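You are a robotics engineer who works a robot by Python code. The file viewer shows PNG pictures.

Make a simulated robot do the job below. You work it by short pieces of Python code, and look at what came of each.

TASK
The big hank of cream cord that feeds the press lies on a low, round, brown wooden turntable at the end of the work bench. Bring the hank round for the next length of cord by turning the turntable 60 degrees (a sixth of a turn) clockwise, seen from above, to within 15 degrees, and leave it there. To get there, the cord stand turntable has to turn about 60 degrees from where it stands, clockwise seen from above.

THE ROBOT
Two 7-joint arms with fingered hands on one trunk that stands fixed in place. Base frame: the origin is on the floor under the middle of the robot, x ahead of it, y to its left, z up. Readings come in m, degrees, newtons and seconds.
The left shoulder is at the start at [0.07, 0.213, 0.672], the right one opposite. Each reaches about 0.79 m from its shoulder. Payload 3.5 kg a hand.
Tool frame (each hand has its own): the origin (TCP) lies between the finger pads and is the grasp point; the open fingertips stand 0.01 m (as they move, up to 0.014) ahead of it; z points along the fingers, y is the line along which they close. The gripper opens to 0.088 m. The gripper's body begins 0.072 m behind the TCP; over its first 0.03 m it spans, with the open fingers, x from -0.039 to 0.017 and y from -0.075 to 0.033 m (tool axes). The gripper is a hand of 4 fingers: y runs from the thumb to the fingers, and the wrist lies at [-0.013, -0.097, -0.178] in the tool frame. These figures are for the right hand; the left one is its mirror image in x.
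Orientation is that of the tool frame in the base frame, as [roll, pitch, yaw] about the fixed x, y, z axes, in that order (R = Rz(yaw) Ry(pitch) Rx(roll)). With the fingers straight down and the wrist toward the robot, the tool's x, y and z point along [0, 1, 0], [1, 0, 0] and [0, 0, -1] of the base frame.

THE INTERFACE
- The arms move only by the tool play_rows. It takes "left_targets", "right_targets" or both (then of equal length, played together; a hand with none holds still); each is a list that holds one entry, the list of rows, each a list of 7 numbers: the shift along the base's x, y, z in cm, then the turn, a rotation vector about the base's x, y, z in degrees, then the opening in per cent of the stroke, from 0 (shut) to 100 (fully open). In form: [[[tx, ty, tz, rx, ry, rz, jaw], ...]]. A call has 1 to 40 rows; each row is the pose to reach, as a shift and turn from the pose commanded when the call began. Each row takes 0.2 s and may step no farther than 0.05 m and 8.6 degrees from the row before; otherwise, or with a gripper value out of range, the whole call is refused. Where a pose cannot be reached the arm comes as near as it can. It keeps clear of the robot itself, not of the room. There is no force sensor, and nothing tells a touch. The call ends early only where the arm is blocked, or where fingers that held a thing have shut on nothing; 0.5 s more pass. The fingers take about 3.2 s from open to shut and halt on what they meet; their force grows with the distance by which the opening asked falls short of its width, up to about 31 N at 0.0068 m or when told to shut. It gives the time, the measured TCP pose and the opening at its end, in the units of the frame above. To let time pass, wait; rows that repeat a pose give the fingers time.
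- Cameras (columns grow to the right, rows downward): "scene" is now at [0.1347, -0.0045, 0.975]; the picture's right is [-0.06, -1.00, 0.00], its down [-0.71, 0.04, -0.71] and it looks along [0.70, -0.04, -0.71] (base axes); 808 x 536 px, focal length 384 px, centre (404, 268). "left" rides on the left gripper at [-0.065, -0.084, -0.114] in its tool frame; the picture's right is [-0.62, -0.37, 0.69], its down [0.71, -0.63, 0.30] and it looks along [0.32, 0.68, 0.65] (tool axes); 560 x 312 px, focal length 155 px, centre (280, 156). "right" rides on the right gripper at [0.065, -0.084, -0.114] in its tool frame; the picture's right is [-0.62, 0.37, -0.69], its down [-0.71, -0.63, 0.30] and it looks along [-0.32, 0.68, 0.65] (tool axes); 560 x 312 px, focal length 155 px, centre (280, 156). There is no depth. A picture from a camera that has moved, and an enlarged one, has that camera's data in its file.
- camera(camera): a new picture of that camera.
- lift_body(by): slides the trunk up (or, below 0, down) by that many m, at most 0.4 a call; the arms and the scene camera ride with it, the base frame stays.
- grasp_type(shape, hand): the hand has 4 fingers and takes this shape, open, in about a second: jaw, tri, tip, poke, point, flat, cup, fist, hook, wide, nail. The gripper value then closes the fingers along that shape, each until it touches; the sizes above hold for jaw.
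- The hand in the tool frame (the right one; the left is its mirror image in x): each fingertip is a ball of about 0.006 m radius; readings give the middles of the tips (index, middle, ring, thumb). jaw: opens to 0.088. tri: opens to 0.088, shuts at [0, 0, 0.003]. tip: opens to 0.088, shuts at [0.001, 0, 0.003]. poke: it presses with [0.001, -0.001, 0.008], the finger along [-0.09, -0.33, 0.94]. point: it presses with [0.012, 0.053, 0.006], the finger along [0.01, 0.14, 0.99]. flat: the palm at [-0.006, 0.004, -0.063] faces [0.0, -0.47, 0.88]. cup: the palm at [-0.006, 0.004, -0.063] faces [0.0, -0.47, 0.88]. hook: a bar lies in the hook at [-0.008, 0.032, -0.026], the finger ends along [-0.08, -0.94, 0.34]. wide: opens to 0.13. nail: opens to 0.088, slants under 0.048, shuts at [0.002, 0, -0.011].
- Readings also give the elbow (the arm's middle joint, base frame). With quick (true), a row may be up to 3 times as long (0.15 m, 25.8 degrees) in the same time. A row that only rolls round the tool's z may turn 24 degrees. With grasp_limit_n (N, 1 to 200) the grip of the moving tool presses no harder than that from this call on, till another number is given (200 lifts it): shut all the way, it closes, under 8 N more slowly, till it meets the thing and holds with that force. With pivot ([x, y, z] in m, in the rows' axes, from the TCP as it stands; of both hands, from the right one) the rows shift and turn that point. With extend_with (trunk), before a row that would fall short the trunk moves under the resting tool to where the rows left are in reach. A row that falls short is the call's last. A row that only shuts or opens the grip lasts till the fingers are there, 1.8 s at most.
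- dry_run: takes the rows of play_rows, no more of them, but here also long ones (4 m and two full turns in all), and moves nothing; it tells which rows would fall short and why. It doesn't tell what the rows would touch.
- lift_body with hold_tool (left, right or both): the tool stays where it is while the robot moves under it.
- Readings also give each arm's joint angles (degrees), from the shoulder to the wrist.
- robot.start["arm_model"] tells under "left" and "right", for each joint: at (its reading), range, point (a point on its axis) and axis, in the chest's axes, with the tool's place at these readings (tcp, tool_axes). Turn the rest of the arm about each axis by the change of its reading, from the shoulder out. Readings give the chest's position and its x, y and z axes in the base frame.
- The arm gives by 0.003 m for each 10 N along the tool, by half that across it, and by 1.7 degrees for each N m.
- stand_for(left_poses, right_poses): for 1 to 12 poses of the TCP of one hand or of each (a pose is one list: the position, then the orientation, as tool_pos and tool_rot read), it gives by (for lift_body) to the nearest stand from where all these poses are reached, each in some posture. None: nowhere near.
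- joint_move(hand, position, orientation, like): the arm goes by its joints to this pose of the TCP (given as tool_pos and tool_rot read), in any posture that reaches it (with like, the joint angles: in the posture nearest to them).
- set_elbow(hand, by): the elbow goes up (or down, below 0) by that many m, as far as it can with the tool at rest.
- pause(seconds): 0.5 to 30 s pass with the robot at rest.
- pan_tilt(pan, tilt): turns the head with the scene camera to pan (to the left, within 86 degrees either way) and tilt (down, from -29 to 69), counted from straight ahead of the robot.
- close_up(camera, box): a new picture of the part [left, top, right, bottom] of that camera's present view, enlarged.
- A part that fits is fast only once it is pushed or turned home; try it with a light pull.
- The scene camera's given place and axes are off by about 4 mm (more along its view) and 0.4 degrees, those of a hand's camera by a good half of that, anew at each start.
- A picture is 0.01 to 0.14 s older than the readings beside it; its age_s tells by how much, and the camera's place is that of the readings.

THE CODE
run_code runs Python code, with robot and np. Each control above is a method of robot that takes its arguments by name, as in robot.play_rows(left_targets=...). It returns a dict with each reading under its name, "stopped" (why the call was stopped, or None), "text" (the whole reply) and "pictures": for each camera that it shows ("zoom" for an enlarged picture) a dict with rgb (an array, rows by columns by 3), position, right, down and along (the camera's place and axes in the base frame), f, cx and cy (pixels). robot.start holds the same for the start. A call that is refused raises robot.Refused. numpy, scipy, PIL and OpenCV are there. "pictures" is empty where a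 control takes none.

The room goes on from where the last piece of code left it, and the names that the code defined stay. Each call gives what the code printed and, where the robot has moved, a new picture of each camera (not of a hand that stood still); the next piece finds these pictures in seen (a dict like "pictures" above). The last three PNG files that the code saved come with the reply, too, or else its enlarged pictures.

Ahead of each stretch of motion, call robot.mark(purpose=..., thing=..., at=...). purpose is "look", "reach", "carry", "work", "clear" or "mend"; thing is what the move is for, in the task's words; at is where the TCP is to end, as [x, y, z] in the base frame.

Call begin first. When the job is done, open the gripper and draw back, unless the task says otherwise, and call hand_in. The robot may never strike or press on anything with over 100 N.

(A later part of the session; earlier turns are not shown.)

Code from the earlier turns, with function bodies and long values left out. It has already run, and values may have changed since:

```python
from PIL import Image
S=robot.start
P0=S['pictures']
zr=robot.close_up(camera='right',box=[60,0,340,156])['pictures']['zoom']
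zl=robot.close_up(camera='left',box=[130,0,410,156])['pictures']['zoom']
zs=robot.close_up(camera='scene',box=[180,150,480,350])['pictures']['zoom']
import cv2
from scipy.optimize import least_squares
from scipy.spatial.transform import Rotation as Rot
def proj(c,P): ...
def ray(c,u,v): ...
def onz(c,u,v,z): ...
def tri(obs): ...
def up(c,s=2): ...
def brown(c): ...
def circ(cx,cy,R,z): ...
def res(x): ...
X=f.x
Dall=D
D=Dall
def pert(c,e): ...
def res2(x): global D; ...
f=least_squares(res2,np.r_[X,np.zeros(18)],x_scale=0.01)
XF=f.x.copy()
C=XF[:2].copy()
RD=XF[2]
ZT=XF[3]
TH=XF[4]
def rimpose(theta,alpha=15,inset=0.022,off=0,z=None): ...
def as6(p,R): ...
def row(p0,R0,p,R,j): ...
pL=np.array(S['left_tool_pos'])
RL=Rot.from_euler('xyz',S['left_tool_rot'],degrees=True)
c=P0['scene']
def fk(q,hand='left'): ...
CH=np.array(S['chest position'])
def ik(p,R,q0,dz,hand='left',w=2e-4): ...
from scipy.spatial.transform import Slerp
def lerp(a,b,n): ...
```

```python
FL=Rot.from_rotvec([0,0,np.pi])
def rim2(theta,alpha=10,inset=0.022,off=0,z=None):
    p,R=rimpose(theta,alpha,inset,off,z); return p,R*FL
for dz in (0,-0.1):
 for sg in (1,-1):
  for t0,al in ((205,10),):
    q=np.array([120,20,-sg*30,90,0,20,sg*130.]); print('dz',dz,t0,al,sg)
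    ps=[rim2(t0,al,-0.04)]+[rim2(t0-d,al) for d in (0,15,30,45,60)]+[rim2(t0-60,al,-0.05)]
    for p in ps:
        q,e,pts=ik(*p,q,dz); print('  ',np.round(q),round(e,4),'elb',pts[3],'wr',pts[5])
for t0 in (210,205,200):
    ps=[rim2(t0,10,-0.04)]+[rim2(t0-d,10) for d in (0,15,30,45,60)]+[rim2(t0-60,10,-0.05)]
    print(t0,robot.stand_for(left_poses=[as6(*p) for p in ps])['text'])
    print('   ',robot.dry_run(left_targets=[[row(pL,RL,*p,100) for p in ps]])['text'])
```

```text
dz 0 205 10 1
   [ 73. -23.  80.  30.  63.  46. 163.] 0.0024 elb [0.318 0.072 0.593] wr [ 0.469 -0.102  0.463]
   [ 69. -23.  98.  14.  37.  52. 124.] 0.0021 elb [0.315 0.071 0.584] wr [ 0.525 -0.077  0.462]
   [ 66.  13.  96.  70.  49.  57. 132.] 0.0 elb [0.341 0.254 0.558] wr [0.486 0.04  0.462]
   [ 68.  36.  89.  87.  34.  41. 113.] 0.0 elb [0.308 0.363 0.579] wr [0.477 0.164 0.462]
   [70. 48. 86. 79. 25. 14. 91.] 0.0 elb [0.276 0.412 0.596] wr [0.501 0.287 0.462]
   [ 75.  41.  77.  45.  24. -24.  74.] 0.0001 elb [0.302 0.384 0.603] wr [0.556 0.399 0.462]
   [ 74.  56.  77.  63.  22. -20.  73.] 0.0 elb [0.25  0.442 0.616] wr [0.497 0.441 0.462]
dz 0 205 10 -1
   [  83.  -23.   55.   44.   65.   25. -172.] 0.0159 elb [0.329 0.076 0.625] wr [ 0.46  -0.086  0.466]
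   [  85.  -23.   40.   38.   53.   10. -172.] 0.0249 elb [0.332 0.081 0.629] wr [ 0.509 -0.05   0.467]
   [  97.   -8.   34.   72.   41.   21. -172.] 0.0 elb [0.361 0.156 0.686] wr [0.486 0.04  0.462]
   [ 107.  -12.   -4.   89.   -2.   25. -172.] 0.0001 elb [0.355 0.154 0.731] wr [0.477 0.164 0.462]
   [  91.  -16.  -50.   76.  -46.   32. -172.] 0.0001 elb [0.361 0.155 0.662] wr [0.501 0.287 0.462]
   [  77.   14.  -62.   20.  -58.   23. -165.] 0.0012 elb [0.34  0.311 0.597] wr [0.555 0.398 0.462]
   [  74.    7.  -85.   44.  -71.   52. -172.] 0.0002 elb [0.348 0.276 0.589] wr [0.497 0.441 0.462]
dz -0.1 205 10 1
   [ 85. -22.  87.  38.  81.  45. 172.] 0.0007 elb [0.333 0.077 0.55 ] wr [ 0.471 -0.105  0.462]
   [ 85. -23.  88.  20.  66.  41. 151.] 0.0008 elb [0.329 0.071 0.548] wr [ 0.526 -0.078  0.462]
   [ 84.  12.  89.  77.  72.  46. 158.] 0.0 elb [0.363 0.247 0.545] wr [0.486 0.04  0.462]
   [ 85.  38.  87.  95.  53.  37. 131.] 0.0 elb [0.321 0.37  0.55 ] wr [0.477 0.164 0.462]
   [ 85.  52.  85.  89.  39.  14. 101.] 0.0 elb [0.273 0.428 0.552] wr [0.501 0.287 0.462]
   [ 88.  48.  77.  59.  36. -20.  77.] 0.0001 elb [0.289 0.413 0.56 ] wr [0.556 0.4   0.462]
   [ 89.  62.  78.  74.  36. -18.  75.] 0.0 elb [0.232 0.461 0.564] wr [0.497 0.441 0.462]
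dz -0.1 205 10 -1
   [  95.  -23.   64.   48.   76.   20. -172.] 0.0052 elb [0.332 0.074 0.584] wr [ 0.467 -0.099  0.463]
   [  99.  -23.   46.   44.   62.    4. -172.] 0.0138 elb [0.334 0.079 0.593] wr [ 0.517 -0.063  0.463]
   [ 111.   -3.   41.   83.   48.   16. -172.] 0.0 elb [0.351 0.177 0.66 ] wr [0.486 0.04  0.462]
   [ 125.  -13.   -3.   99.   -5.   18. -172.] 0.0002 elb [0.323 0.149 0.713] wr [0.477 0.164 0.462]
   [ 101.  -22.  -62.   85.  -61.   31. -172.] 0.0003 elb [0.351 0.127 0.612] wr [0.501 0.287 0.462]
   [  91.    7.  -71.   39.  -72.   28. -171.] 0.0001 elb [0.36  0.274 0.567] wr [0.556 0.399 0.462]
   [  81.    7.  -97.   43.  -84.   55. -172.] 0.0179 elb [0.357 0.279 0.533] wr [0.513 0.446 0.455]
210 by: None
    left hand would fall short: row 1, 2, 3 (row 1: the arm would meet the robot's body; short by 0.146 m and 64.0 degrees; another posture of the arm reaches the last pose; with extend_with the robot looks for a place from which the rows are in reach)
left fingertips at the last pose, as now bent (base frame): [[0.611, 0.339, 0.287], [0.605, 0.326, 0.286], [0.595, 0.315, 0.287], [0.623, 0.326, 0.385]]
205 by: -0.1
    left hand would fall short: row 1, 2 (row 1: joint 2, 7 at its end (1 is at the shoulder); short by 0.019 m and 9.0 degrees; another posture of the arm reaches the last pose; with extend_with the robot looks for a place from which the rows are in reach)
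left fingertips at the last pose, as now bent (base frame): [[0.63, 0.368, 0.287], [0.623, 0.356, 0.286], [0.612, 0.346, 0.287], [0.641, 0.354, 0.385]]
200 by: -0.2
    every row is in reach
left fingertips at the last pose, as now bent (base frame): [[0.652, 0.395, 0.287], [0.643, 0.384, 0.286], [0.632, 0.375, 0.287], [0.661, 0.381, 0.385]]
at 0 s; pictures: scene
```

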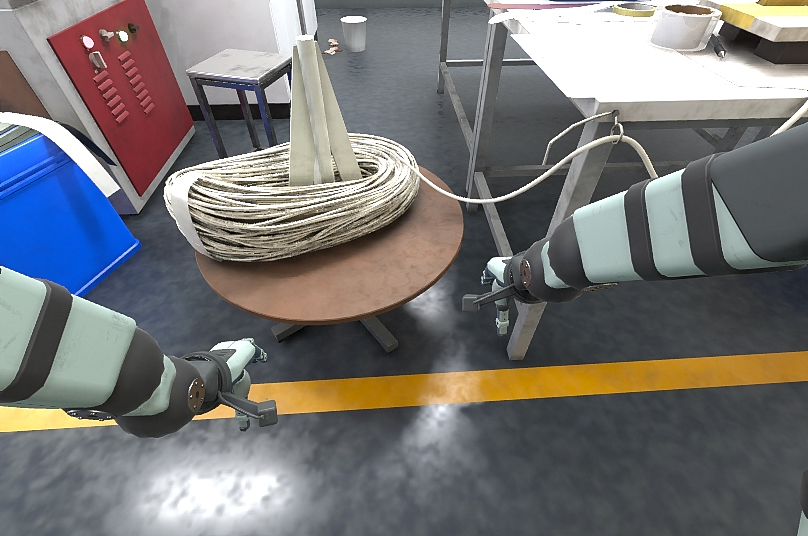

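```python
def ease(n,r=0.2):
    t=(np.arange(n*20)+.5)/(n*20); v=np.minimum(1,np.minimum(t,1-t)/r); s=np.cumsum(v)/v.sum()
    return s[19::20]
def path(a,b,n,r=0.2):
    rv=(b[1]*a[1].inv()).as_rotvec()
    return [(a[0]+(b[0]-a[0])*s,Rot.from_rotvec(rv*s)*a[1]) for s in ease(n,r)]
for t0,off in ((200,0),(202,-5),(203,-10)):
    pre=rim2(t0,10,-0.055,off)
    print(t0,off,pre[0],(pre[1]*RL.inv()).as_rotvec(degrees=True),np.degrees((pre[1]*RL.inv()).magnitude()))
    ap=path((pL,RL),pre,26,0.18)
    rest=[rim2(t0-d,10,0.022,off) for d in (0,10,20,30,40,50,60)]+[rim2(t0-60,10,-0.07,off)]
    q=np.array(S['left_joint angles'])
    for i,p in enumerate(ap+rest):
        q,e,pts=ik(*p,q,0)
        if i%4==1 or i>25: print('  ',i,np.round(q),round(e,4),'elb',pts[3],'wr',pts[5],'cam',p[0]+p[1].apply([-.065,-.084,-.114]))
    print(robot.dry_run(left_targets=[[row(pL,RL,*p,100) for p in ap+rest]])['text'])
```

```text
200 0 [ 0.582 -0.001  0.336] [ 105.086   18.529 -125.458] 164.70020369660978
   1 [154.   2.   5. 142.   6.  24.   0.] 0.0 elb [0.223 0.22  0.927] wr [0.313 0.202 0.646] cam [0.322 0.126 0.58 ]
   5 [149.  -9.  12. 133.  10.  18. -11.] 0.0 elb [0.245 0.159 0.906] wr [0.349 0.152 0.63 ] cam [0.332 0.098 0.546]
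   9 [142. -23.  15. 120.  12.   9. -30.] 0.0 elb [0.257 0.091 0.868] wr [0.383 0.087 0.602] cam [0.348 0.076 0.508]
   13 [129. -23.  25. 105.  31.   4. -59.] 0.0 elb [0.293 0.086 0.822] wr [0.406 0.026 0.565] cam [0.371 0.063 0.477]
   17 [114. -23.  33.  88.  49.   5. -97.] 0.0 elb [0.323 0.083 0.757] wr [ 0.421 -0.023  0.522] cam [0.404 0.052 0.456]
   21 [  97.  -23.   40.   70.   61.   13. -139.] 0.0 elb [0.335 0.081 0.686] wr [ 0.432 -0.057  0.479] cam [0.447 0.036 0.442]
   25 [  91.  -23.   43.   61.   63.   18. -158.] 0.0 elb [0.334 0.08  0.657] wr [ 0.438 -0.067  0.462] cam [0.468 0.027 0.438]
   26 [  86.  -23.   35.   41.   53.    8. -172.] 0.0006 elb [0.333 0.082 0.631] wr [ 0.509 -0.04   0.462] cam [0.54  0.053 0.438]
   27 [  97.   -8.   33.   72.   41.   21. -172.] 0.0 elb [0.361 0.155 0.686] wr [0.486 0.04  0.462] cam [0.532 0.127 0.438]
   28 [ 106.   -8.   11.   87.   15.   23. -172.] 0.0 elb [0.358 0.166 0.727] wr [0.477 0.122 0.462] cam [0.537 0.2   0.438]
   29 [ 104.  -16.  -20.   88.  -19.   27. -172.] 0.0001 elb [0.354 0.142 0.717] wr [0.482 0.206 0.462] cam [0.555 0.272 0.438]
   30 [  91.  -16.  -50.   76.  -46.   32. -172.] 0.0001 elb [0.361 0.155 0.662] wr [0.501 0.287 0.462] cam [0.585 0.339 0.438]
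   31 [  82.   -1.  -63.   49.  -59.   31. -172.] 0.0 elb [0.361 0.235 0.621] wr [0.534 0.364 0.462] cam [0.626 0.401 0.438]
   32 [  67.   16. -114.   11.  -20.   60. -107.] 0.0051 elb [0.33  0.318 0.578] wr [0.575 0.429 0.463] cam [0.677 0.454 0.438]
   33 [  58.    9. -116.   43.  -29.   83. -120.] 0.0001 elb [0.319 0.287 0.531] wr [0.51  0.493 0.462] cam [0.606 0.513 0.438]
every row is in reach
left fingertips at the last pose, as now bent (base frame): [[0.637, 0.408, 0.287], [0.628, 0.397, 0.286], [0.617, 0.388, 0.287], [0.646, 0.394, 0.385]]
202 -5 [ 0.587 -0.014  0.336] [ 106.735   15.952 -127.428] 166.98751708587696
   1 [154.   2.   6. 142.   7.  24.   0.] 0.0 elb [0.223 0.22  0.927] wr [0.313 0.202 0.646] cam [0.322 0.126 0.579]
   5 [148. -10.  12. 133.  10.  18. -11.] 0.0 elb [0.245 0.156 0.905] wr [0.348 0.149 0.63 ] cam [0.332 0.097 0.545]
   9 [142. -23.  16. 120.  14.  10. -30.] 0.0 elb [0.258 0.09  0.867] wr [0.382 0.083 0.601] cam [0.348 0.073 0.506]
   13 [129. -23.  26. 105.  32.   5. -61.] 0.0 elb [0.294 0.086 0.82 ] wr [0.405 0.022 0.563] cam [0.371 0.059 0.475]
   17 [113. -23.  34.  88.  49.   7. -99.] 0.0 elb [0.324 0.083 0.755] wr [ 0.42  -0.028  0.521] cam [0.407 0.048 0.454]
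   21 [  97.  -23.   41.   68.   60.   15. -142.] 0.0 elb [0.335 0.08  0.683] wr [ 0.433 -0.062  0.479] cam [0.452 0.031 0.442]
   25 [  90.  -23.   44.   60.   61.   20. -163.] 0.0 elb [0.334 0.079 0.654] wr [ 0.439 -0.072  0.462] cam [0.474 0.02  0.438]
   26 [  87.  -23.   33.   43.   50.    7. -172.] 0.0025 elb [0.334 0.083 0.636] wr [ 0.509 -0.04   0.463] cam [0.546 0.049 0.438]
   27 [  98.  -10.   30.   73.   37.   19. -172.] 0.0 elb [0.359 0.147 0.691] wr [0.486 0.037 0.462] cam [0.537 0.121 0.438]
   28 [ 106.  -11.    8.   87.   11.   23. -172.] 0.0 elb [0.356 0.155 0.728] wr [0.476 0.12  0.462] cam [0.541 0.194 0.438]
   29 [ 103.  -19.  -24.   88.  -23.   28. -172.] 0.0001 elb [0.352 0.13  0.713] wr [0.481 0.203 0.462] cam [0.557 0.265 0.438]
   30 [  89.  -18.  -55.   76.  -50.   35. -172.] 0.0001 elb [0.358 0.146 0.653] wr [0.5   0.284 0.462] cam [0.586 0.332 0.438]
   31 [  81.   -2.  -68.   49.  -61.   35. -172.] 0.0 elb [0.361 0.23  0.616] wr [0.533 0.361 0.462] cam [0.626 0.393 0.438]
   32 [  68.   15. -114.   11.  -23.   61. -112.] 0.0041 elb [0.331 0.317 0.579] wr [0.574 0.428 0.463] cam [0.676 0.447 0.438]
   33 [  57.    8. -118.   45.  -34.   86. -126.] 0.0001 elb [0.319 0.281 0.527] wr [0.506 0.488 0.462] cam [0.603 0.503 0.438]
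every row is in reach
left fingertips at the last pose, as now bent (base frame): [[0.628, 0.397, 0.287], [0.619, 0.386, 0.286], [0.607, 0.378, 0.287], [0.636, 0.382, 0.385]]
203 -10 [ 0.59  -0.02   0.336] [ 108.897   12.407 -130.008] 170.0429722727809
   1 [154.   2.   6. 142.   7.  24.   0.] 0.0 elb [0.223 0.22  0.927] wr [0.313 0.202 0.646] cam [0.322 0.126 0.579]
   5 [148. -10.  13. 133.  10.  19. -11.] 0.0 elb [0.245 0.154 0.905] wr [0.347 0.148 0.629] cam [0.331 0.096 0.543]
   9 [142. -23.  17. 120.  14.  12. -31.] 0.0 elb [0.258 0.09  0.866] wr [0.379 0.082 0.599] cam [0.346 0.073 0.503]
   13 [129. -23.  26. 106.  32.   8. -62.] 0.0 elb [0.294 0.086 0.82 ] wr [0.401 0.022 0.561] cam [0.371 0.061 0.472]
   17 [ 113.  -23.   33.   89.   48.    9. -100.] 0.0 elb [0.323 0.083 0.756] wr [ 0.416 -0.026  0.519] cam [0.408 0.05  0.452]
   21 [  98.  -23.   39.   71.   56.   15. -143.] 0.0 elb [0.335 0.081 0.69 ] wr [ 0.43  -0.058  0.478] cam [0.456 0.033 0.441]
   25 [  92.  -23.   41.   63.   57.   19. -163.] 0.0 elb [0.335 0.08  0.662] wr [ 0.438 -0.068  0.462] cam [0.48  0.021 0.438]
   26 [  89.  -23.   30.   46.   46.    7. -172.] 0.0002 elb [0.336 0.084 0.643] wr [ 0.509 -0.038  0.462] cam [0.551 0.051 0.438]
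   27 [ 100.  -12.   25.   75.   31.   18. -172.] 0.0 elb [0.357 0.141 0.699] wr [0.486 0.042 0.462] cam [0.542 0.123 0.438]
   28 [ 107.  -14.    2.   87.    3.   23. -172.] 0.0 elb [0.352 0.141 0.729] wr [0.477 0.125 0.462] cam [0.546 0.195 0.438]
   29 [ 101.  -22.  -31.   87.  -30.   30. -172.] 0.0001 elb [0.35  0.118 0.701] wr [0.482 0.208 0.462] cam [0.563 0.265 0.438]
   30 [  86.  -18.  -62.   73.  -56.   38. -172.] 0.0001 elb [0.357 0.145 0.638] wr [0.502 0.289 0.462] cam [0.591 0.331 0.438]
   31 [  79.   -1.  -72.   45.  -64.   38. -172.] 0.0 elb [0.358 0.238 0.608] wr [0.536 0.366 0.462] cam [0.631 0.391 0.438]
   32 [  67.   16. -118.   11.  -17.   65. -107.] 0.0057 elb [0.33  0.318 0.576] wr [0.576 0.431 0.463] cam [0.68  0.444 0.438]
   33 [  55.    9. -119.   46.  -22.   90. -117.] 0.0001 elb [0.314 0.282 0.519] wr [0.509 0.491 0.462] cam [0.607 0.499 0.438]
left hand would fall short: row 33 (row 33: the arm is stretched; short by 0.005 m and 1.0 degrees; another posture of the arm reaches the last pose; with extend_with the robot looks for a place from which the rows are in reach)
left fingertips at the last pose, as now bent (base frame): [[0.624, 0.391, 0.287], [0.614, 0.381, 0.286], [0.602, 0.374, 0.287], [0.631, 0.376, 0.385]]
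at 0 s; pictures: scene
```

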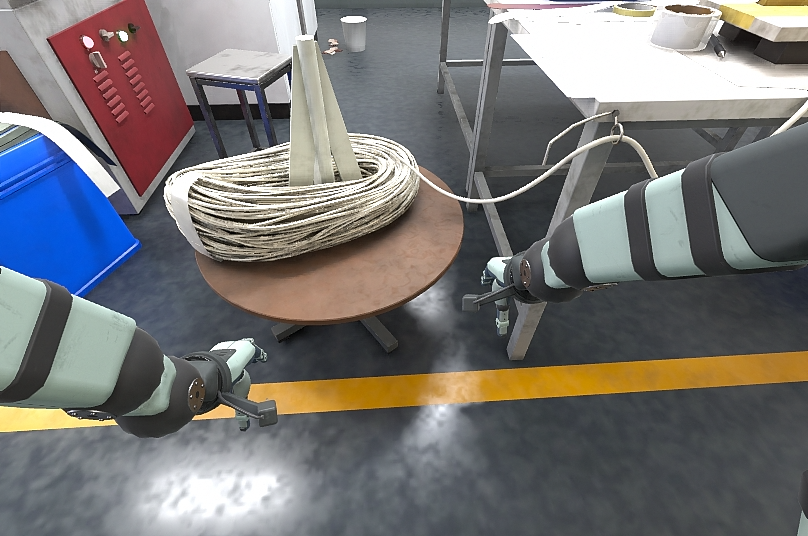

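```python
def path2(a,b,n,r=0.2):
    rv=(b[1]*a[1].inv()).as_rotvec(); m=np.linalg.norm(rv); rv=rv/m*(m-2*np.pi)
    return [(a[0]+(b[0]-a[0])*s,Rot.from_rotvec(rv*s)*a[1]) for s in ease(n,r)]
t0=202
pre=rim2(t0,10,-0.055,-5)
rest=[rim2(t0-d,10,0.022,-5+d/6) for d in (0,10,20,30,40,50,60)]+[rim2(t0-60,10,-0.07,5)]
ap=path2((pL,RL),pre,28,0.15)
q=np.array(S['left_joint angles'])
for i,p in enumerate(ap+rest):
    q,e,pts=ik(*p,q,0)
    if i%3==0 or i>26: print('  ',i,np.round(q),round(e,4),'elb',pts[3],'wr',pts[5],'cam',p[0]+p[1].apply([-.065,-.084,-.114]))
d=robot.dry_run(left_targets=[[row(pL,RL,*p,100) for p in ap+rest]]); print({k:v for k,v in d.items() if k!='pictures'})
print('joint path')
q1,e,_=ik(*pre,np.array([70,-5,90,55,55,52,145.]),0); print(q1,e)
q0=np.array(S['left_joint angles'])
for s in np.linspace(0,1,11):
    p,R,pts=fk(q0+(q1-q0)*s); p=p+CH
    print(round(s,1),p,'r',round(np.hypot(*(p[:2]-C))-RD,3),'wr',pts[5]+CH,'cam',p+R@[-.065,-.084,-.114])
q=q1
for p in rest:
    q,e,pts=ik(*p,q,0); print(np.round(q),round(e,4))
```

```text
0 [155.   3.   4. 143.   6.  25.   3.] 0.0 elb [0.221 0.229 0.928] wr [0.308 0.208 0.647] cam [0.322 0.13  0.584]
   3 [151.   2.   6. 142.   6.  29.  19.] 0.0 elb [0.24  0.222 0.916] wr [0.314 0.201 0.632] cam [0.345 0.118 0.582]
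   6 [143.  -2.   9. 139.  10.  36.  49.] 0.0 elb [0.269 0.2   0.892] wr [0.322 0.184 0.603] cam [0.381 0.105 0.577]
   9 [136.  -8.  14. 134.  19.  40.  85.] 0.0 elb [0.293 0.166 0.862] wr [0.328 0.157 0.572] cam [0.41  0.098 0.569]
   12 [128. -14.  20. 127.  32.  40. 121.] 0.0 elb [0.311 0.134 0.827] wr [0.337 0.122 0.542] cam [0.433 0.093 0.554]
   15 [120. -17.  26. 118.  44.  35. 150.] 0.0 elb [0.324 0.115 0.791] wr [0.35  0.079 0.515] cam [0.449 0.087 0.534]
   18 [112. -19.  31. 105.  52.  29. 171.] 0.0 elb [0.334 0.104 0.754] wr [0.369 0.032 0.492] cam [0.459 0.076 0.508]
   21 [ 91.  -7.  57.  85.  72.  39. 172.] 0.0 elb [0.361 0.154 0.664] wr [ 0.396 -0.015  0.475] cam [0.466 0.058 0.479]
   24 [ 78.  -9.  74.  64.  72.  48. 172.] 0.0 elb [0.35  0.14  0.607] wr [ 0.426 -0.057  0.465] cam [0.472 0.032 0.449]
   27 [ 75. -11.  78.  56.  69.  49. 172.] 0.0 elb [0.343 0.127 0.596] wr [ 0.439 -0.072  0.462] cam [0.474 0.02  0.438]
   28 [ 77. -13.  73.  37.  54.  37. 154.] 0.0001 elb [0.342 0.12  0.6  ] wr [ 0.511 -0.043  0.462] cam [0.546 0.049 0.438]
   29 [ 81.   7.  70.  68.  51.  41. 156.] 0.0 elb [0.361 0.22  0.618] wr [0.487 0.032 0.462] cam [0.536 0.118 0.438]
   30 [ 85.  21.  63.  83.  38.  38. 145.] 0.0 elb [0.353 0.296 0.637] wr [0.477 0.11  0.462] cam [0.537 0.188 0.438]
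   31 [ 88.  33.  56.  88.  23.  30. 128.] 0.0 elb [0.33  0.354 0.65 ] wr [0.48  0.189 0.462] cam [0.55  0.258 0.438]
   32 [ 90.  41.  51.  83.  13.  15. 114.] 0.0 elb [0.309 0.388 0.654] wr [0.495 0.267 0.462] cam [0.575 0.324 0.438]
   33 [ 89.  42.  48.  70.   7.  -4. 104.] 0.0 elb [0.302 0.396 0.649] wr [0.523 0.34  0.462] cam [0.611 0.386 0.438]
   34 [ 81.  37.  48.  42.   1. -29. 100.] 0.0001 elb [0.315 0.371 0.617] wr [0.563 0.408 0.462] cam [0.656 0.44  0.438]
   35 [ 88.  53.  44.  62.  -1. -24.  92.] 0.0 elb [0.262 0.438 0.647] wr [0.491 0.465 0.462] cam [0.584 0.497 0.438]
{'stopped': None, 'text': 'every row is in reach\nleft fingertips at the last pose, as now bent (base frame): [[0.626, 0.397, 0.287], [0.62, 0.384, 0.286], [0.609, 0.374, 0.287], [0.637, 0.383, 0.385]]', 'every row is in reach': '', 'left fingertips at the last pose, as now bent (base frame)': [[0.626, 0.397, 0.287], [0.62, 0.384, 0.286], [0.609, 0.374, 0.287], [0.637, 0.383, 0.385]]}
joint path
[ 66.715  -7.359  94.373  57.258  65.99   64.631 156.562] 8.654864536052862e-06
0.0 [0.404 0.195 0.473] r 0.213 wr [0.306 0.208 0.65 ] cam [0.319 0.13  0.586]
0.1 [0.453 0.145 0.461] r 0.16 wr [0.341 0.173 0.628] cam [0.366 0.089 0.578]
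0.2 [0.492 0.082 0.453] r 0.124 wr [0.367 0.131 0.605] cam [0.404 0.041 0.575]
0.3 [0.521 0.016 0.45 ] r 0.108 wr [0.384 0.084 0.583] cam [ 0.434 -0.004  0.577]
0.4 [ 0.543 -0.044  0.454] r 0.107 wr [0.395 0.038 0.565] cam [ 0.458 -0.039  0.584]
0.5 [ 0.563 -0.089  0.462] r 0.109 wr [ 0.402 -0.003  0.552] cam [ 0.478 -0.058  0.59 ]
0.6 [ 0.582 -0.112  0.467] r 0.105 wr [ 0.408 -0.038  0.542] cam [ 0.496 -0.061  0.587]
0.7 [ 0.6   -0.113  0.461] r 0.091 wr [ 0.416 -0.062  0.532] cam [ 0.509 -0.048  0.57 ]
0.8 [ 0.612 -0.093  0.438] r 0.07 wr [ 0.426 -0.076  0.517] cam [ 0.512 -0.027  0.538]
0.9 [ 0.61  -0.057  0.395] r 0.053 wr [ 0.435 -0.079  0.495] cam [ 0.501 -0.003  0.492]
1.0 [ 0.587 -0.014  0.336] r 0.055 wr [ 0.439 -0.072  0.462] cam [0.474 0.02  0.438]
[ 71.  -9.  89.  40.  50.  50. 140.] 0.0
[ 72.  11.  86.  68.  50.  50. 141.] 0.0
[ 75.  26.  80.  83.  40.  45. 131.] 0.0
[ 77.  38.  75.  87.  28.  34. 116.] 0.0
[ 78.  45.  72.  83.  21.  18. 103.] 0.0
[79. 46. 70. 69. 18. -2. 92.] 0.0
[ 78.  38.  65.  41.  15. -28.  85.] 0.0001
[ 80.  56.  63.  62.  13. -24.  80.] 0.0
at 0 s; pictures: scene
```

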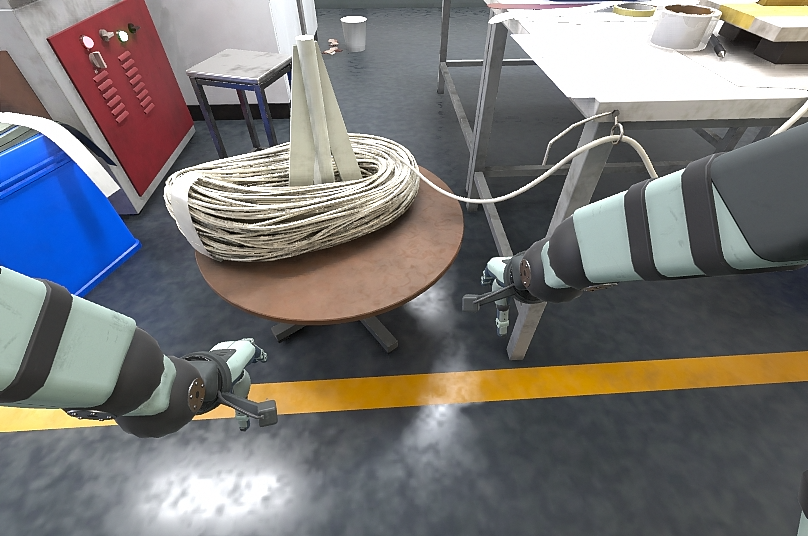

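```python
REF=robot.close_up(camera='scene',box=[130,20,530,340])['pictures']['zoom']
pre=rim2(200,10,-0.055,-5)
ap=path2((pL,RL),pre,28,0.15)
rows=[row(pL,RL,*p,100) for p in ap]
d=robot.dry_run(left_targets=[rows+[row(pL,RL,*p,100) for p in rest]]); print(d['text'])
if 'every row' in d['text']:
    robot.mark(purpose='reach',thing='rim of the turntable',at=[float(v) for v in pre[0]])
    r=robot.play_rows(left_targets=[rows]); print(r['text']); print(as6(*pre))
```

```text
every row is in reach
left fingertips at the last pose, as now bent (base frame): [[0.626, 0.397, 0.287], [0.62, 0.384, 0.286], [0.609, 0.374, 0.287], [0.637, 0.383, 0.385]]
time: 6.8
left_tool_pos: [0.5796, -0.0014, 0.3367]
left_tool_rot: [-100.0, 0.3, -75.1]
left_width: 0.088
left_shape: jaw
left_fingertips: [[-0.005, 0.0492, 0.0022], [0.0088, 0.0495, 0.0032], [0.0222, 0.0494, 0.0001], [0.0005, -0.0498, 0.0016]]
left_joint angles: [74.7, -6.2, 80.9, 64.0, 71.5, 53.3, 172.1]
left_elbow: [0.3497, 0.1556, 0.5914]
right_tool_pos: [0.5033, -0.1651, 0.5095]
right_tool_rot: [-179.9, 0.0, 90.0]
right_width: 0.0878
right_shape: jaw
right_fingertips: [[0.0047, 0.0483, 0.0027], [-0.0094, 0.05, 0.0029], [-0.0232, 0.0502, -0.0003], [-0.0005, -0.0507, 0.0015]]
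right_joint angles: [153.1, 2.0, 10.8, 121.9, 10.6, 5.3, 4.0]
right_elbow: [0.2292, -0.2175, 0.9209]
left joints allow a turn about the tool's z of: [20.0, -140.0]
trunk travel left (down, up): [-0.235, 0.605]
chest position: [0.0018, -0.0, 0.6703]
chest axes: [[1.0, 0.0, -0.0033], [0.0, 1.0, 0.0007], [0.0033, -0.0007, 1.0]]
head pan, tilt: [-3.2, 45.0]
[0.5818815045749746, -0.0008771591266163725, 0.3357070005916315, -99.99999999999999, 0.0, -75.00000000000001]
at 7 s; pictures: scene, left, 032_zoom.png
```

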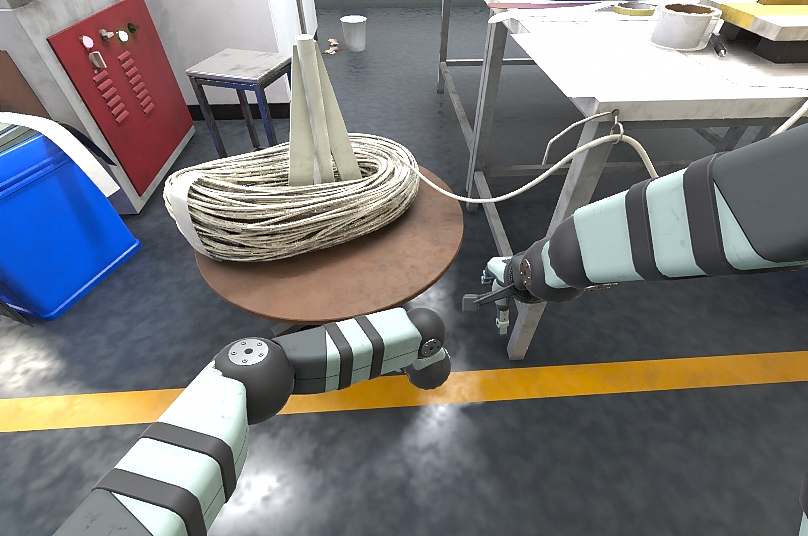

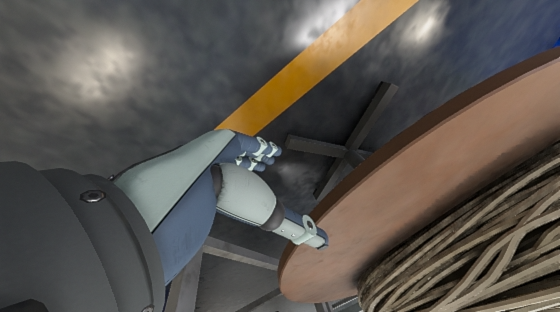

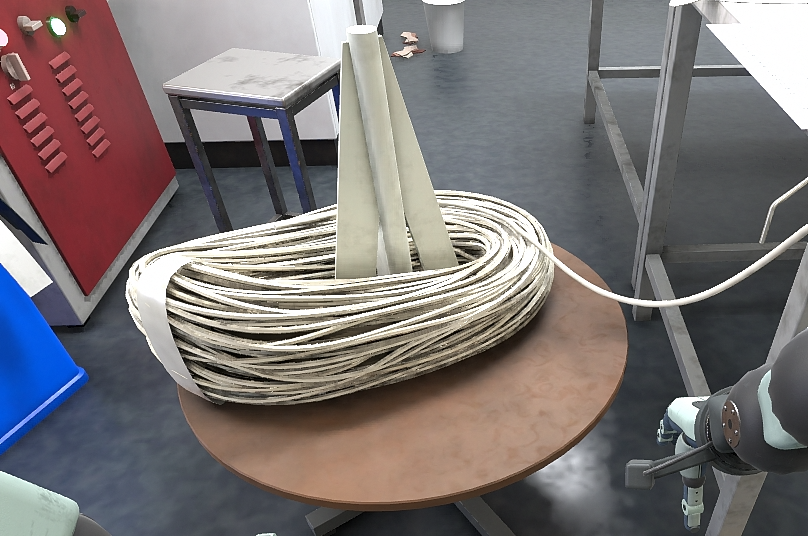

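```python
zl2=robot.close_up(camera='left',box=[250,30,560,312])['pictures']['zoom']
L1=seen['left']
print({a:b for a,b in L1.items() if a!='rgb'})
im=up(L1,3)
for z in (ZT,ZT-TH):
    Pc=circ(C[0],C[1],RD,z); Pc=Pc[(Pc-L1['position'])@L1['along']>0.02]
    for p in proj(L1,Pc)[::8]: cv2.circle(im,(int(p[0]*3),int(p[1]*3)),1,(0,255,0),-1)
Image.fromarray(im).save('m_l.png')
```

```text
{'position': array([0.469, 0.035, 0.437]), 'right': array([0.561, 0.791, 0.245]), 'down': array([ 0.581, -0.587,  0.564]), 'along': array([ 0.59 , -0.175, -0.789]), 'f': 155.2, 'cx': 280.0, 'cy': 156.0, 'age_s': 0.042}
at 7 s; pictures: m_l.png
```

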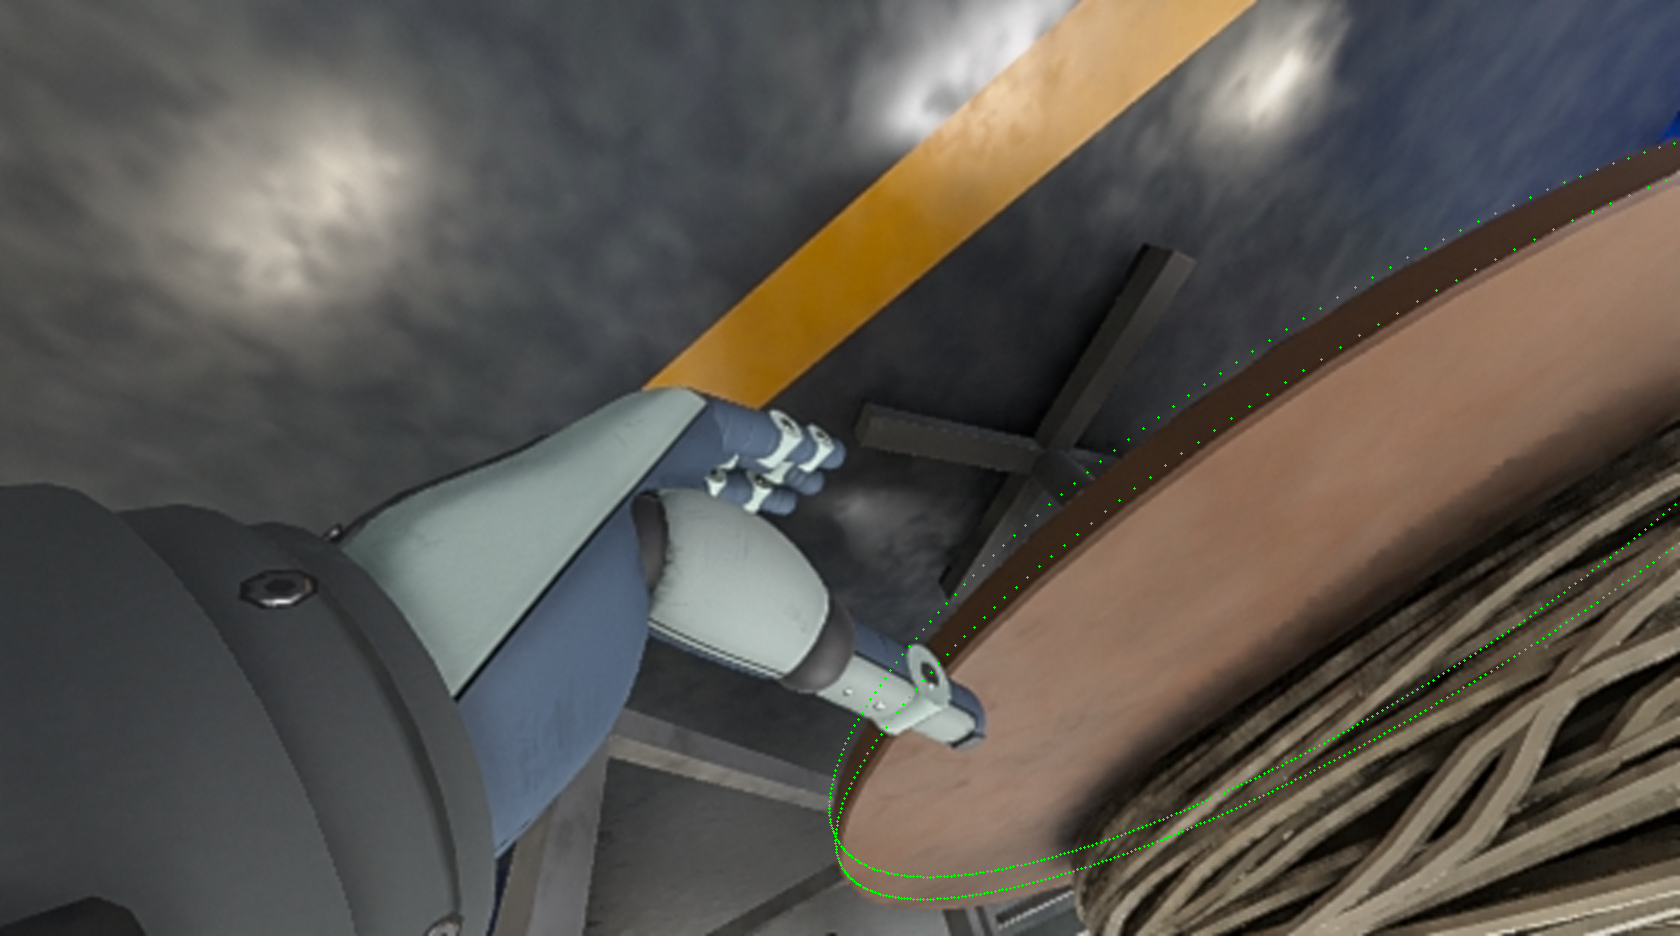

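```python
k=2/3
new=[(L1,0,[(u*k,v*k) for u,v in [(1670,143),(1560,187),(1440,251),(1300,333),(1200,399),(1100,476),(1000,564),(950,615),(860,725)]]),
     (L1,1,[(u*k,v*k) for u,v in [(1670,180),(1560,230),(1440,297),(1300,384),(1200,452),(1100,526),(1000,613),(958,657),(870,760),(838,840),(860,893),(930,909),(1020,903)]])]
Dall2=Dall+new
def pertc(c,e):
    M=np.stack([c['right'],c['down'],c['along']],1)
    return pert(c,np.r_[M@e[:3],M@e[3:]])
def res3(x):
    global D
    cams={id(zr):pertc(zr,x[5:11]),id(zl):pertc(zl,x[11:17]),id(L1):pertc(L1,x[11:17]),id(zs):pertc(zs,x[17:23])}
    D=[(cams[id(c)],t,p) for c,t,p in Dall2]
    r=res(x[:5]); D=Dall
    sg=np.r_[[np.radians(.25)]*3,[.0025]*3,[np.radians(.25)]*3,[.0025]*3,[np.radians(.4)]*3,[.005]*3]
    return np.r_[r/0.8,x[5:]/sg]
f=least_squares(res3,np.r_[XF[:5],np.zeros(18)],x_scale=0.01); print(np.round(f.x[:5],4).tolist(),np.round(f.fun,1))
print(np.sqrt(np.diag(np.linalg.inv(f.jac.T@f.jac)))[:5])
XF=f.x.copy()
cl=pertc(L1,XF[11:17]); im=up(L1,3)
for z in (XF[3],XF[3]-XF[4]):
    Pc=circ(*XF[:3],z); Pc=Pc[(Pc-L1['position'])@L1['along']>0.02]
    for p in proj(cl,Pc)[::8]: cv2.circle(im,(int(p[0]*3),int(p[1]*3)),1,(0,255,0),-1)
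for z in np.arange(0,0.35,0.05):
    p=proj(cl,[XF[0],XF[1],z])[0]; cv2.circle(im,(int(p[0]*3),int(p[1]*3)),3,(255,0,0),-1)
Image.fromarray(im).save('m_l.png')
cs=pertc(REF,XF[17:23]); im=up(REF,2)
for p in proj(cs,circ(*XF[:4]))[::8]: cv2.circle(im,(int(p[0]*2),int(p[1]*2)),1,(0,255,0),-1)
for z in np.arange(0.35,0.8,0.05):
    p=proj(cs,[XF[0],XF[1],z])[0]; cv2.circle(im,(int(p[0]*2),int(p[1]*2)),3,(255,0,0),-1)
Image.fromarray(im).save('m_s.png')
```

```text
[0.9488, 0.1344, 0.3398, 0.3477, 0.0154] [ 1.2 -0.4 -1.5 -0.8 -0.3 -1.2  2.2  0.1  0.3  0.5  0.6 -0.3 -0.7  0.8  0.6 -1.1  1.   0.4 -0.2  1.4 -0.8 -0.6  1.2 -0.1 -0.3  0.4  0.4 -3.1 -0.5  1.9  1.3 -1.3 -0.9
  0.1 -1.  -0.1 -1.2 -0.9  0.2 -0.5  1.4 -0.9  1.7 -0.2  1.1 -0.7  1.2  0.9 -0.1 -0.2 -0.4  0.1 -0.1 -0.3  1.3  1.   0.4  0.7  0.6  0.7 -1.1 -0.6 -1.2 -0.3  0.2 -0.
 -0.7 -0.6  0.2 -0.9  0.1  0.7  0.3 -2.2 -0.1  0.2 -0.3  0.3  0.8 -1.   1.3 -1.2 -0.7 -0.3  0.8  1.  -1.3  0.1  0.4  0.2  0.2  0.8]
[0.005 0.002 0.003 0.002 0.   ]
at 7 s; pictures: m_l.png, m_s.png
```

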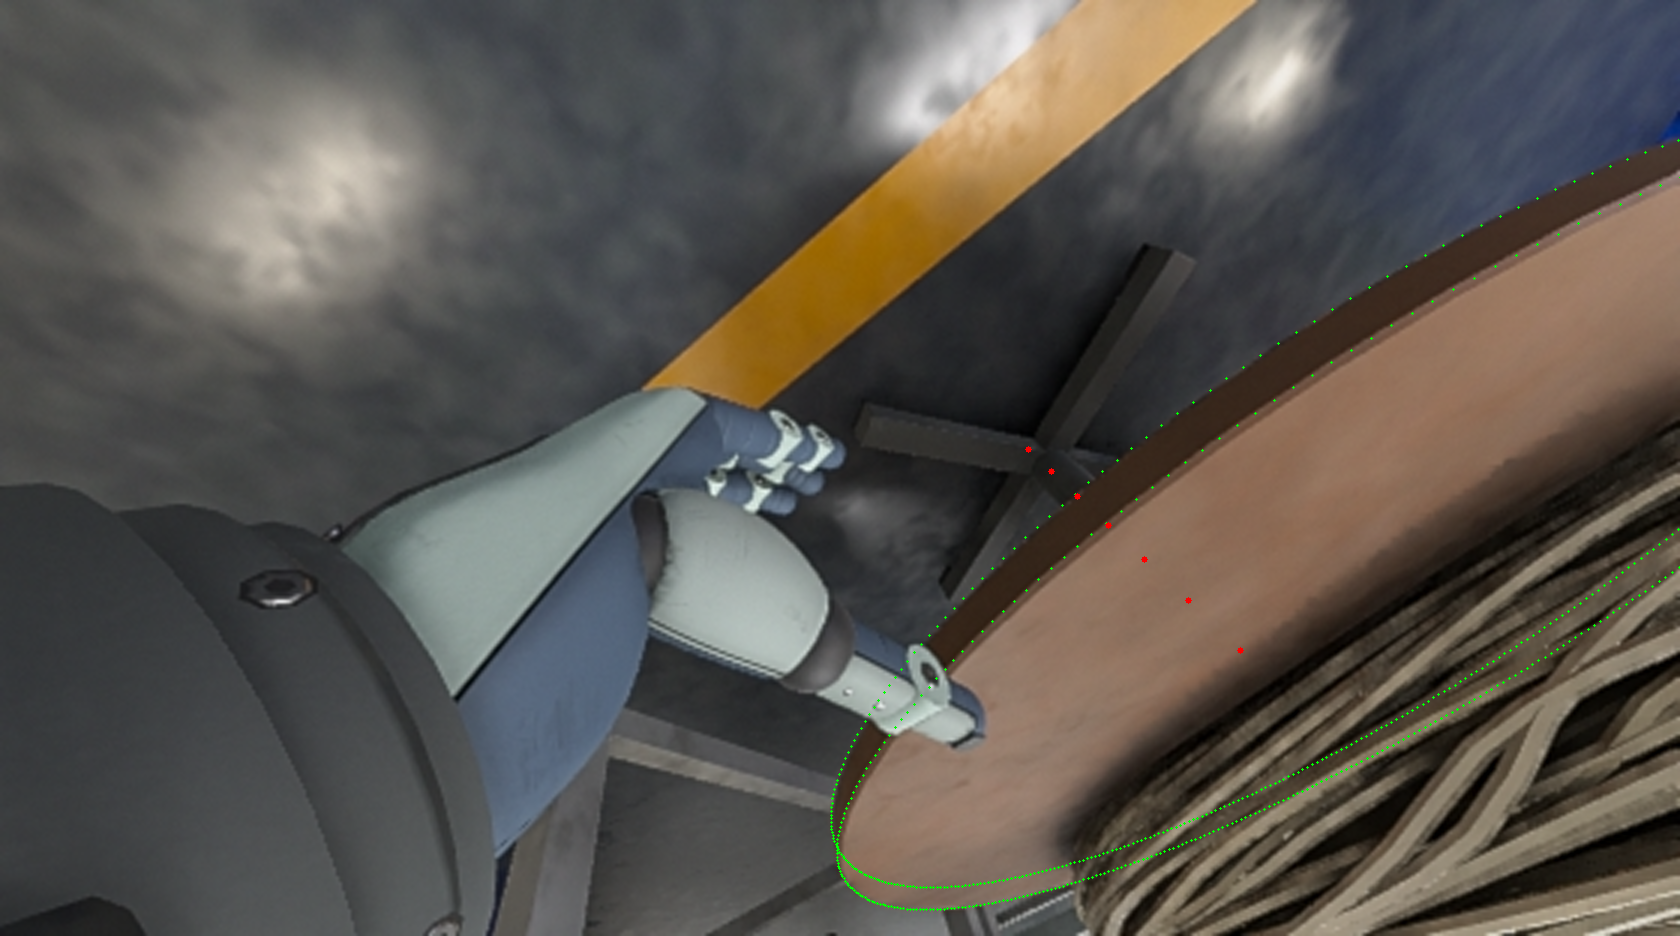

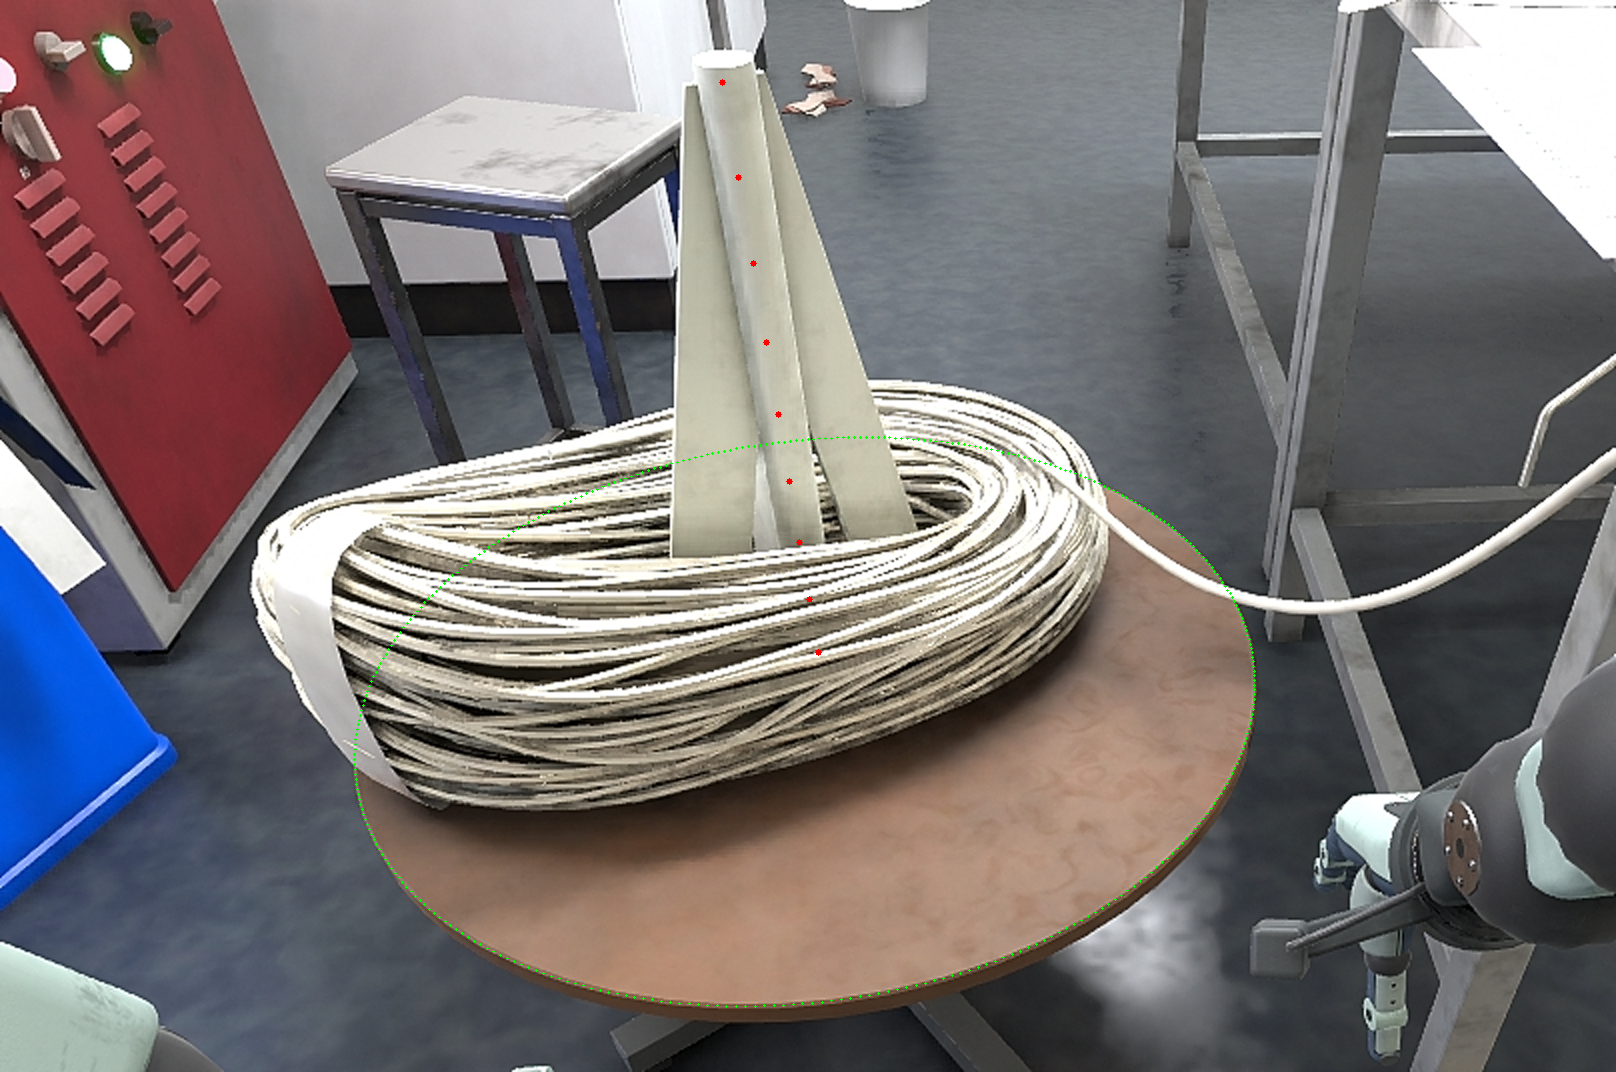

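```python
C=XF[:2].copy(); RD=XF[2]; ZT=XF[3]; TH=XF[4]
cur=pre
def arc(d): return rim2(202-d,10,0.022,-3+d/10)
g=arc(0)
ap=path(cur,g,7,0.3)
rows=[row(*cur,*p,j) for p,j in zip(ap,np.linspace(95,62,7))]+[row(*cur,*g,0)]*2
d=robot.dry_run(left_targets=[rows+[row(*cur,*arc(a),0) for a in range(3,64,3)]]); print(d['text'])
if 'every row' in d['text']:
    robot.mark(purpose='reach',thing='rim of the turntable',at=[float(v) for v in g[0]])
    r=robot.play_rows(left_targets=[rows],grasp_limit_n=22); print(r['text']); print(as6(*g)); cur=g
```

```text
every row is in reach
left fingertips at the last pose, as now bent (base frame): [[0.706, 0.35, 0.292], [0.698, 0.339, 0.291], [0.687, 0.33, 0.291], [0.715, 0.337, 0.389]]
time: 11.1
left_tool_pos: [0.6537, 0.0137, 0.3406]
left_tool_rot: [-100.0, 0.3, -71.3]
left_width: 0.0109
left_shape: jaw
left_fingertips: [[-0.0074, 0.0115, 0.003], [0.0084, 0.0105, 0.0034], [0.0235, 0.0122, -0.0006], [-0.0015, -0.0139, 0.0023]]
left_joint angles: [72.9, -9.8, 87.9, 40.6, 54.4, 50.2, 145.3]
left_elbow: [0.3423, 0.1334, 0.585]
right_tool_pos: [0.5034, -0.1652, 0.5094]
right_tool_rot: [-179.9, 0.0, 90.0]
right_width: 0.0878
right_shape: jaw
right_fingertips: [[0.0047, 0.0483, 0.0027], [-0.0094, 0.05, 0.0029], [-0.0232, 0.0502, -0.0003], [-0.0005, -0.0507, 0.0015]]
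right_joint angles: [153.2, 2.0, 10.8, 122.0, 10.6, 5.3, 4.0]
right_elbow: [0.2304, -0.2157, 0.921]
left joints allow a turn about the tool's z of: [10.0, -130.0]
trunk travel left (down, up): [-0.235, 0.605]
chest position: [0.0022, -0.0, 0.6702]
chest axes: [[1.0, 0.0, -0.0038], [0.0, 1.0, 0.0008], [0.0038, -0.0008, 1.0]]
head pan, tilt: [-3.2, 45.0]
[0.6541316797857919, 0.015397147027197092, 0.3400437941463265, -99.99999999999999, 0.0, -71.00000000000003]
at 11 s; pictures: scene, left
```

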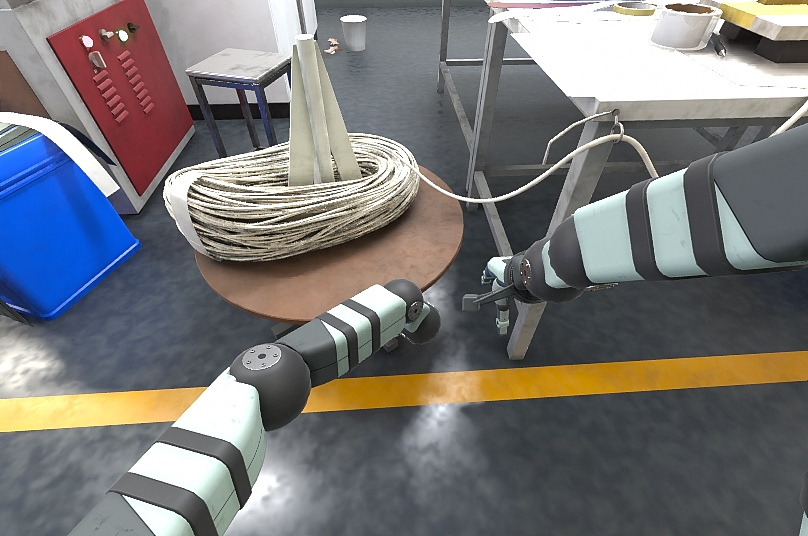

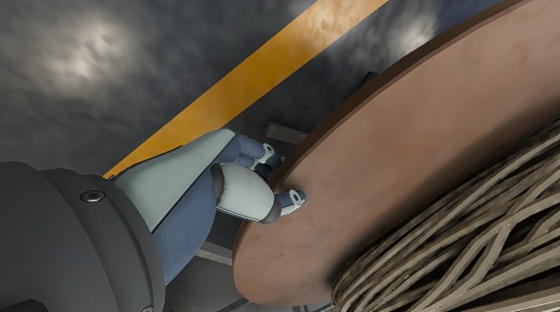

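```python
G0=seen['left']
ps=[arc(60*s) for s in ease(26,0.25)]
rows=[row(*cur,*p,0) for p in ps]
robot.mark(purpose='work',thing='turntable',at=[float(v) for v in ps[-1][0]])
r=robot.play_rows(left_targets=[rows]); print(r['text'],r['stopped']); cur=ps[-1]; print(as6(*cur))
END=robot.close_up(camera='scene',box=[130,20,530,340])['pictures']['zoom']
```

```text
time: 16.7
left_tool_pos: [0.696, 0.333, 0.3391]
left_tool_rot: [-99.9, 0.4, -125.3]
left_width: 0.0107
left_shape: jaw
left_fingertips: [[-0.0034, 0.0101, 0.0027], [0.0084, 0.0105, 0.0034], [0.0235, 0.0114, 0.0003], [0.0, -0.0141, 0.0023]]
left_joint angles: [80.6, 40.4, 59.9, 45.6, 11.4, -28.6, 86.6]
left_elbow: [0.3073, 0.3849, 0.6158]
right_tool_pos: [0.5028, -0.1636, 0.5092]
right_tool_rot: [-179.9, 0.1, 90.0]
right_width: 0.0878
right_shape: jaw
right_fingertips: [[0.0047, 0.0483, 0.0027], [-0.0094, 0.05, 0.0029], [-0.0232, 0.0502, -0.0003], [-0.0005, -0.0507, 0.0015]]
right_joint angles: [153.0, 2.0, 10.8, 121.8, 10.6, 5.3, 3.9]
right_elbow: [0.2287, -0.2186, 0.9198]
left joints allow a turn about the tool's z of: [110.0, -10.0]
trunk travel left (down, up): [-0.235, 0.605]
chest position: [0.0032, 0.0003, 0.6713]
chest axes: [[1.0, 0.0002, -0.0035], [-0.0002, 1.0, -0.0013], [0.0035, 0.0013, 1.0]]
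head pan, tilt: [-3.2, 45.0] None
[0.6983568994950915, 0.3300759363125368, 0.3400437941463265, -100.0, 0.0, -124.99999999999996]
at 17 s; pictures: scene, left, 041_zoom.png
```

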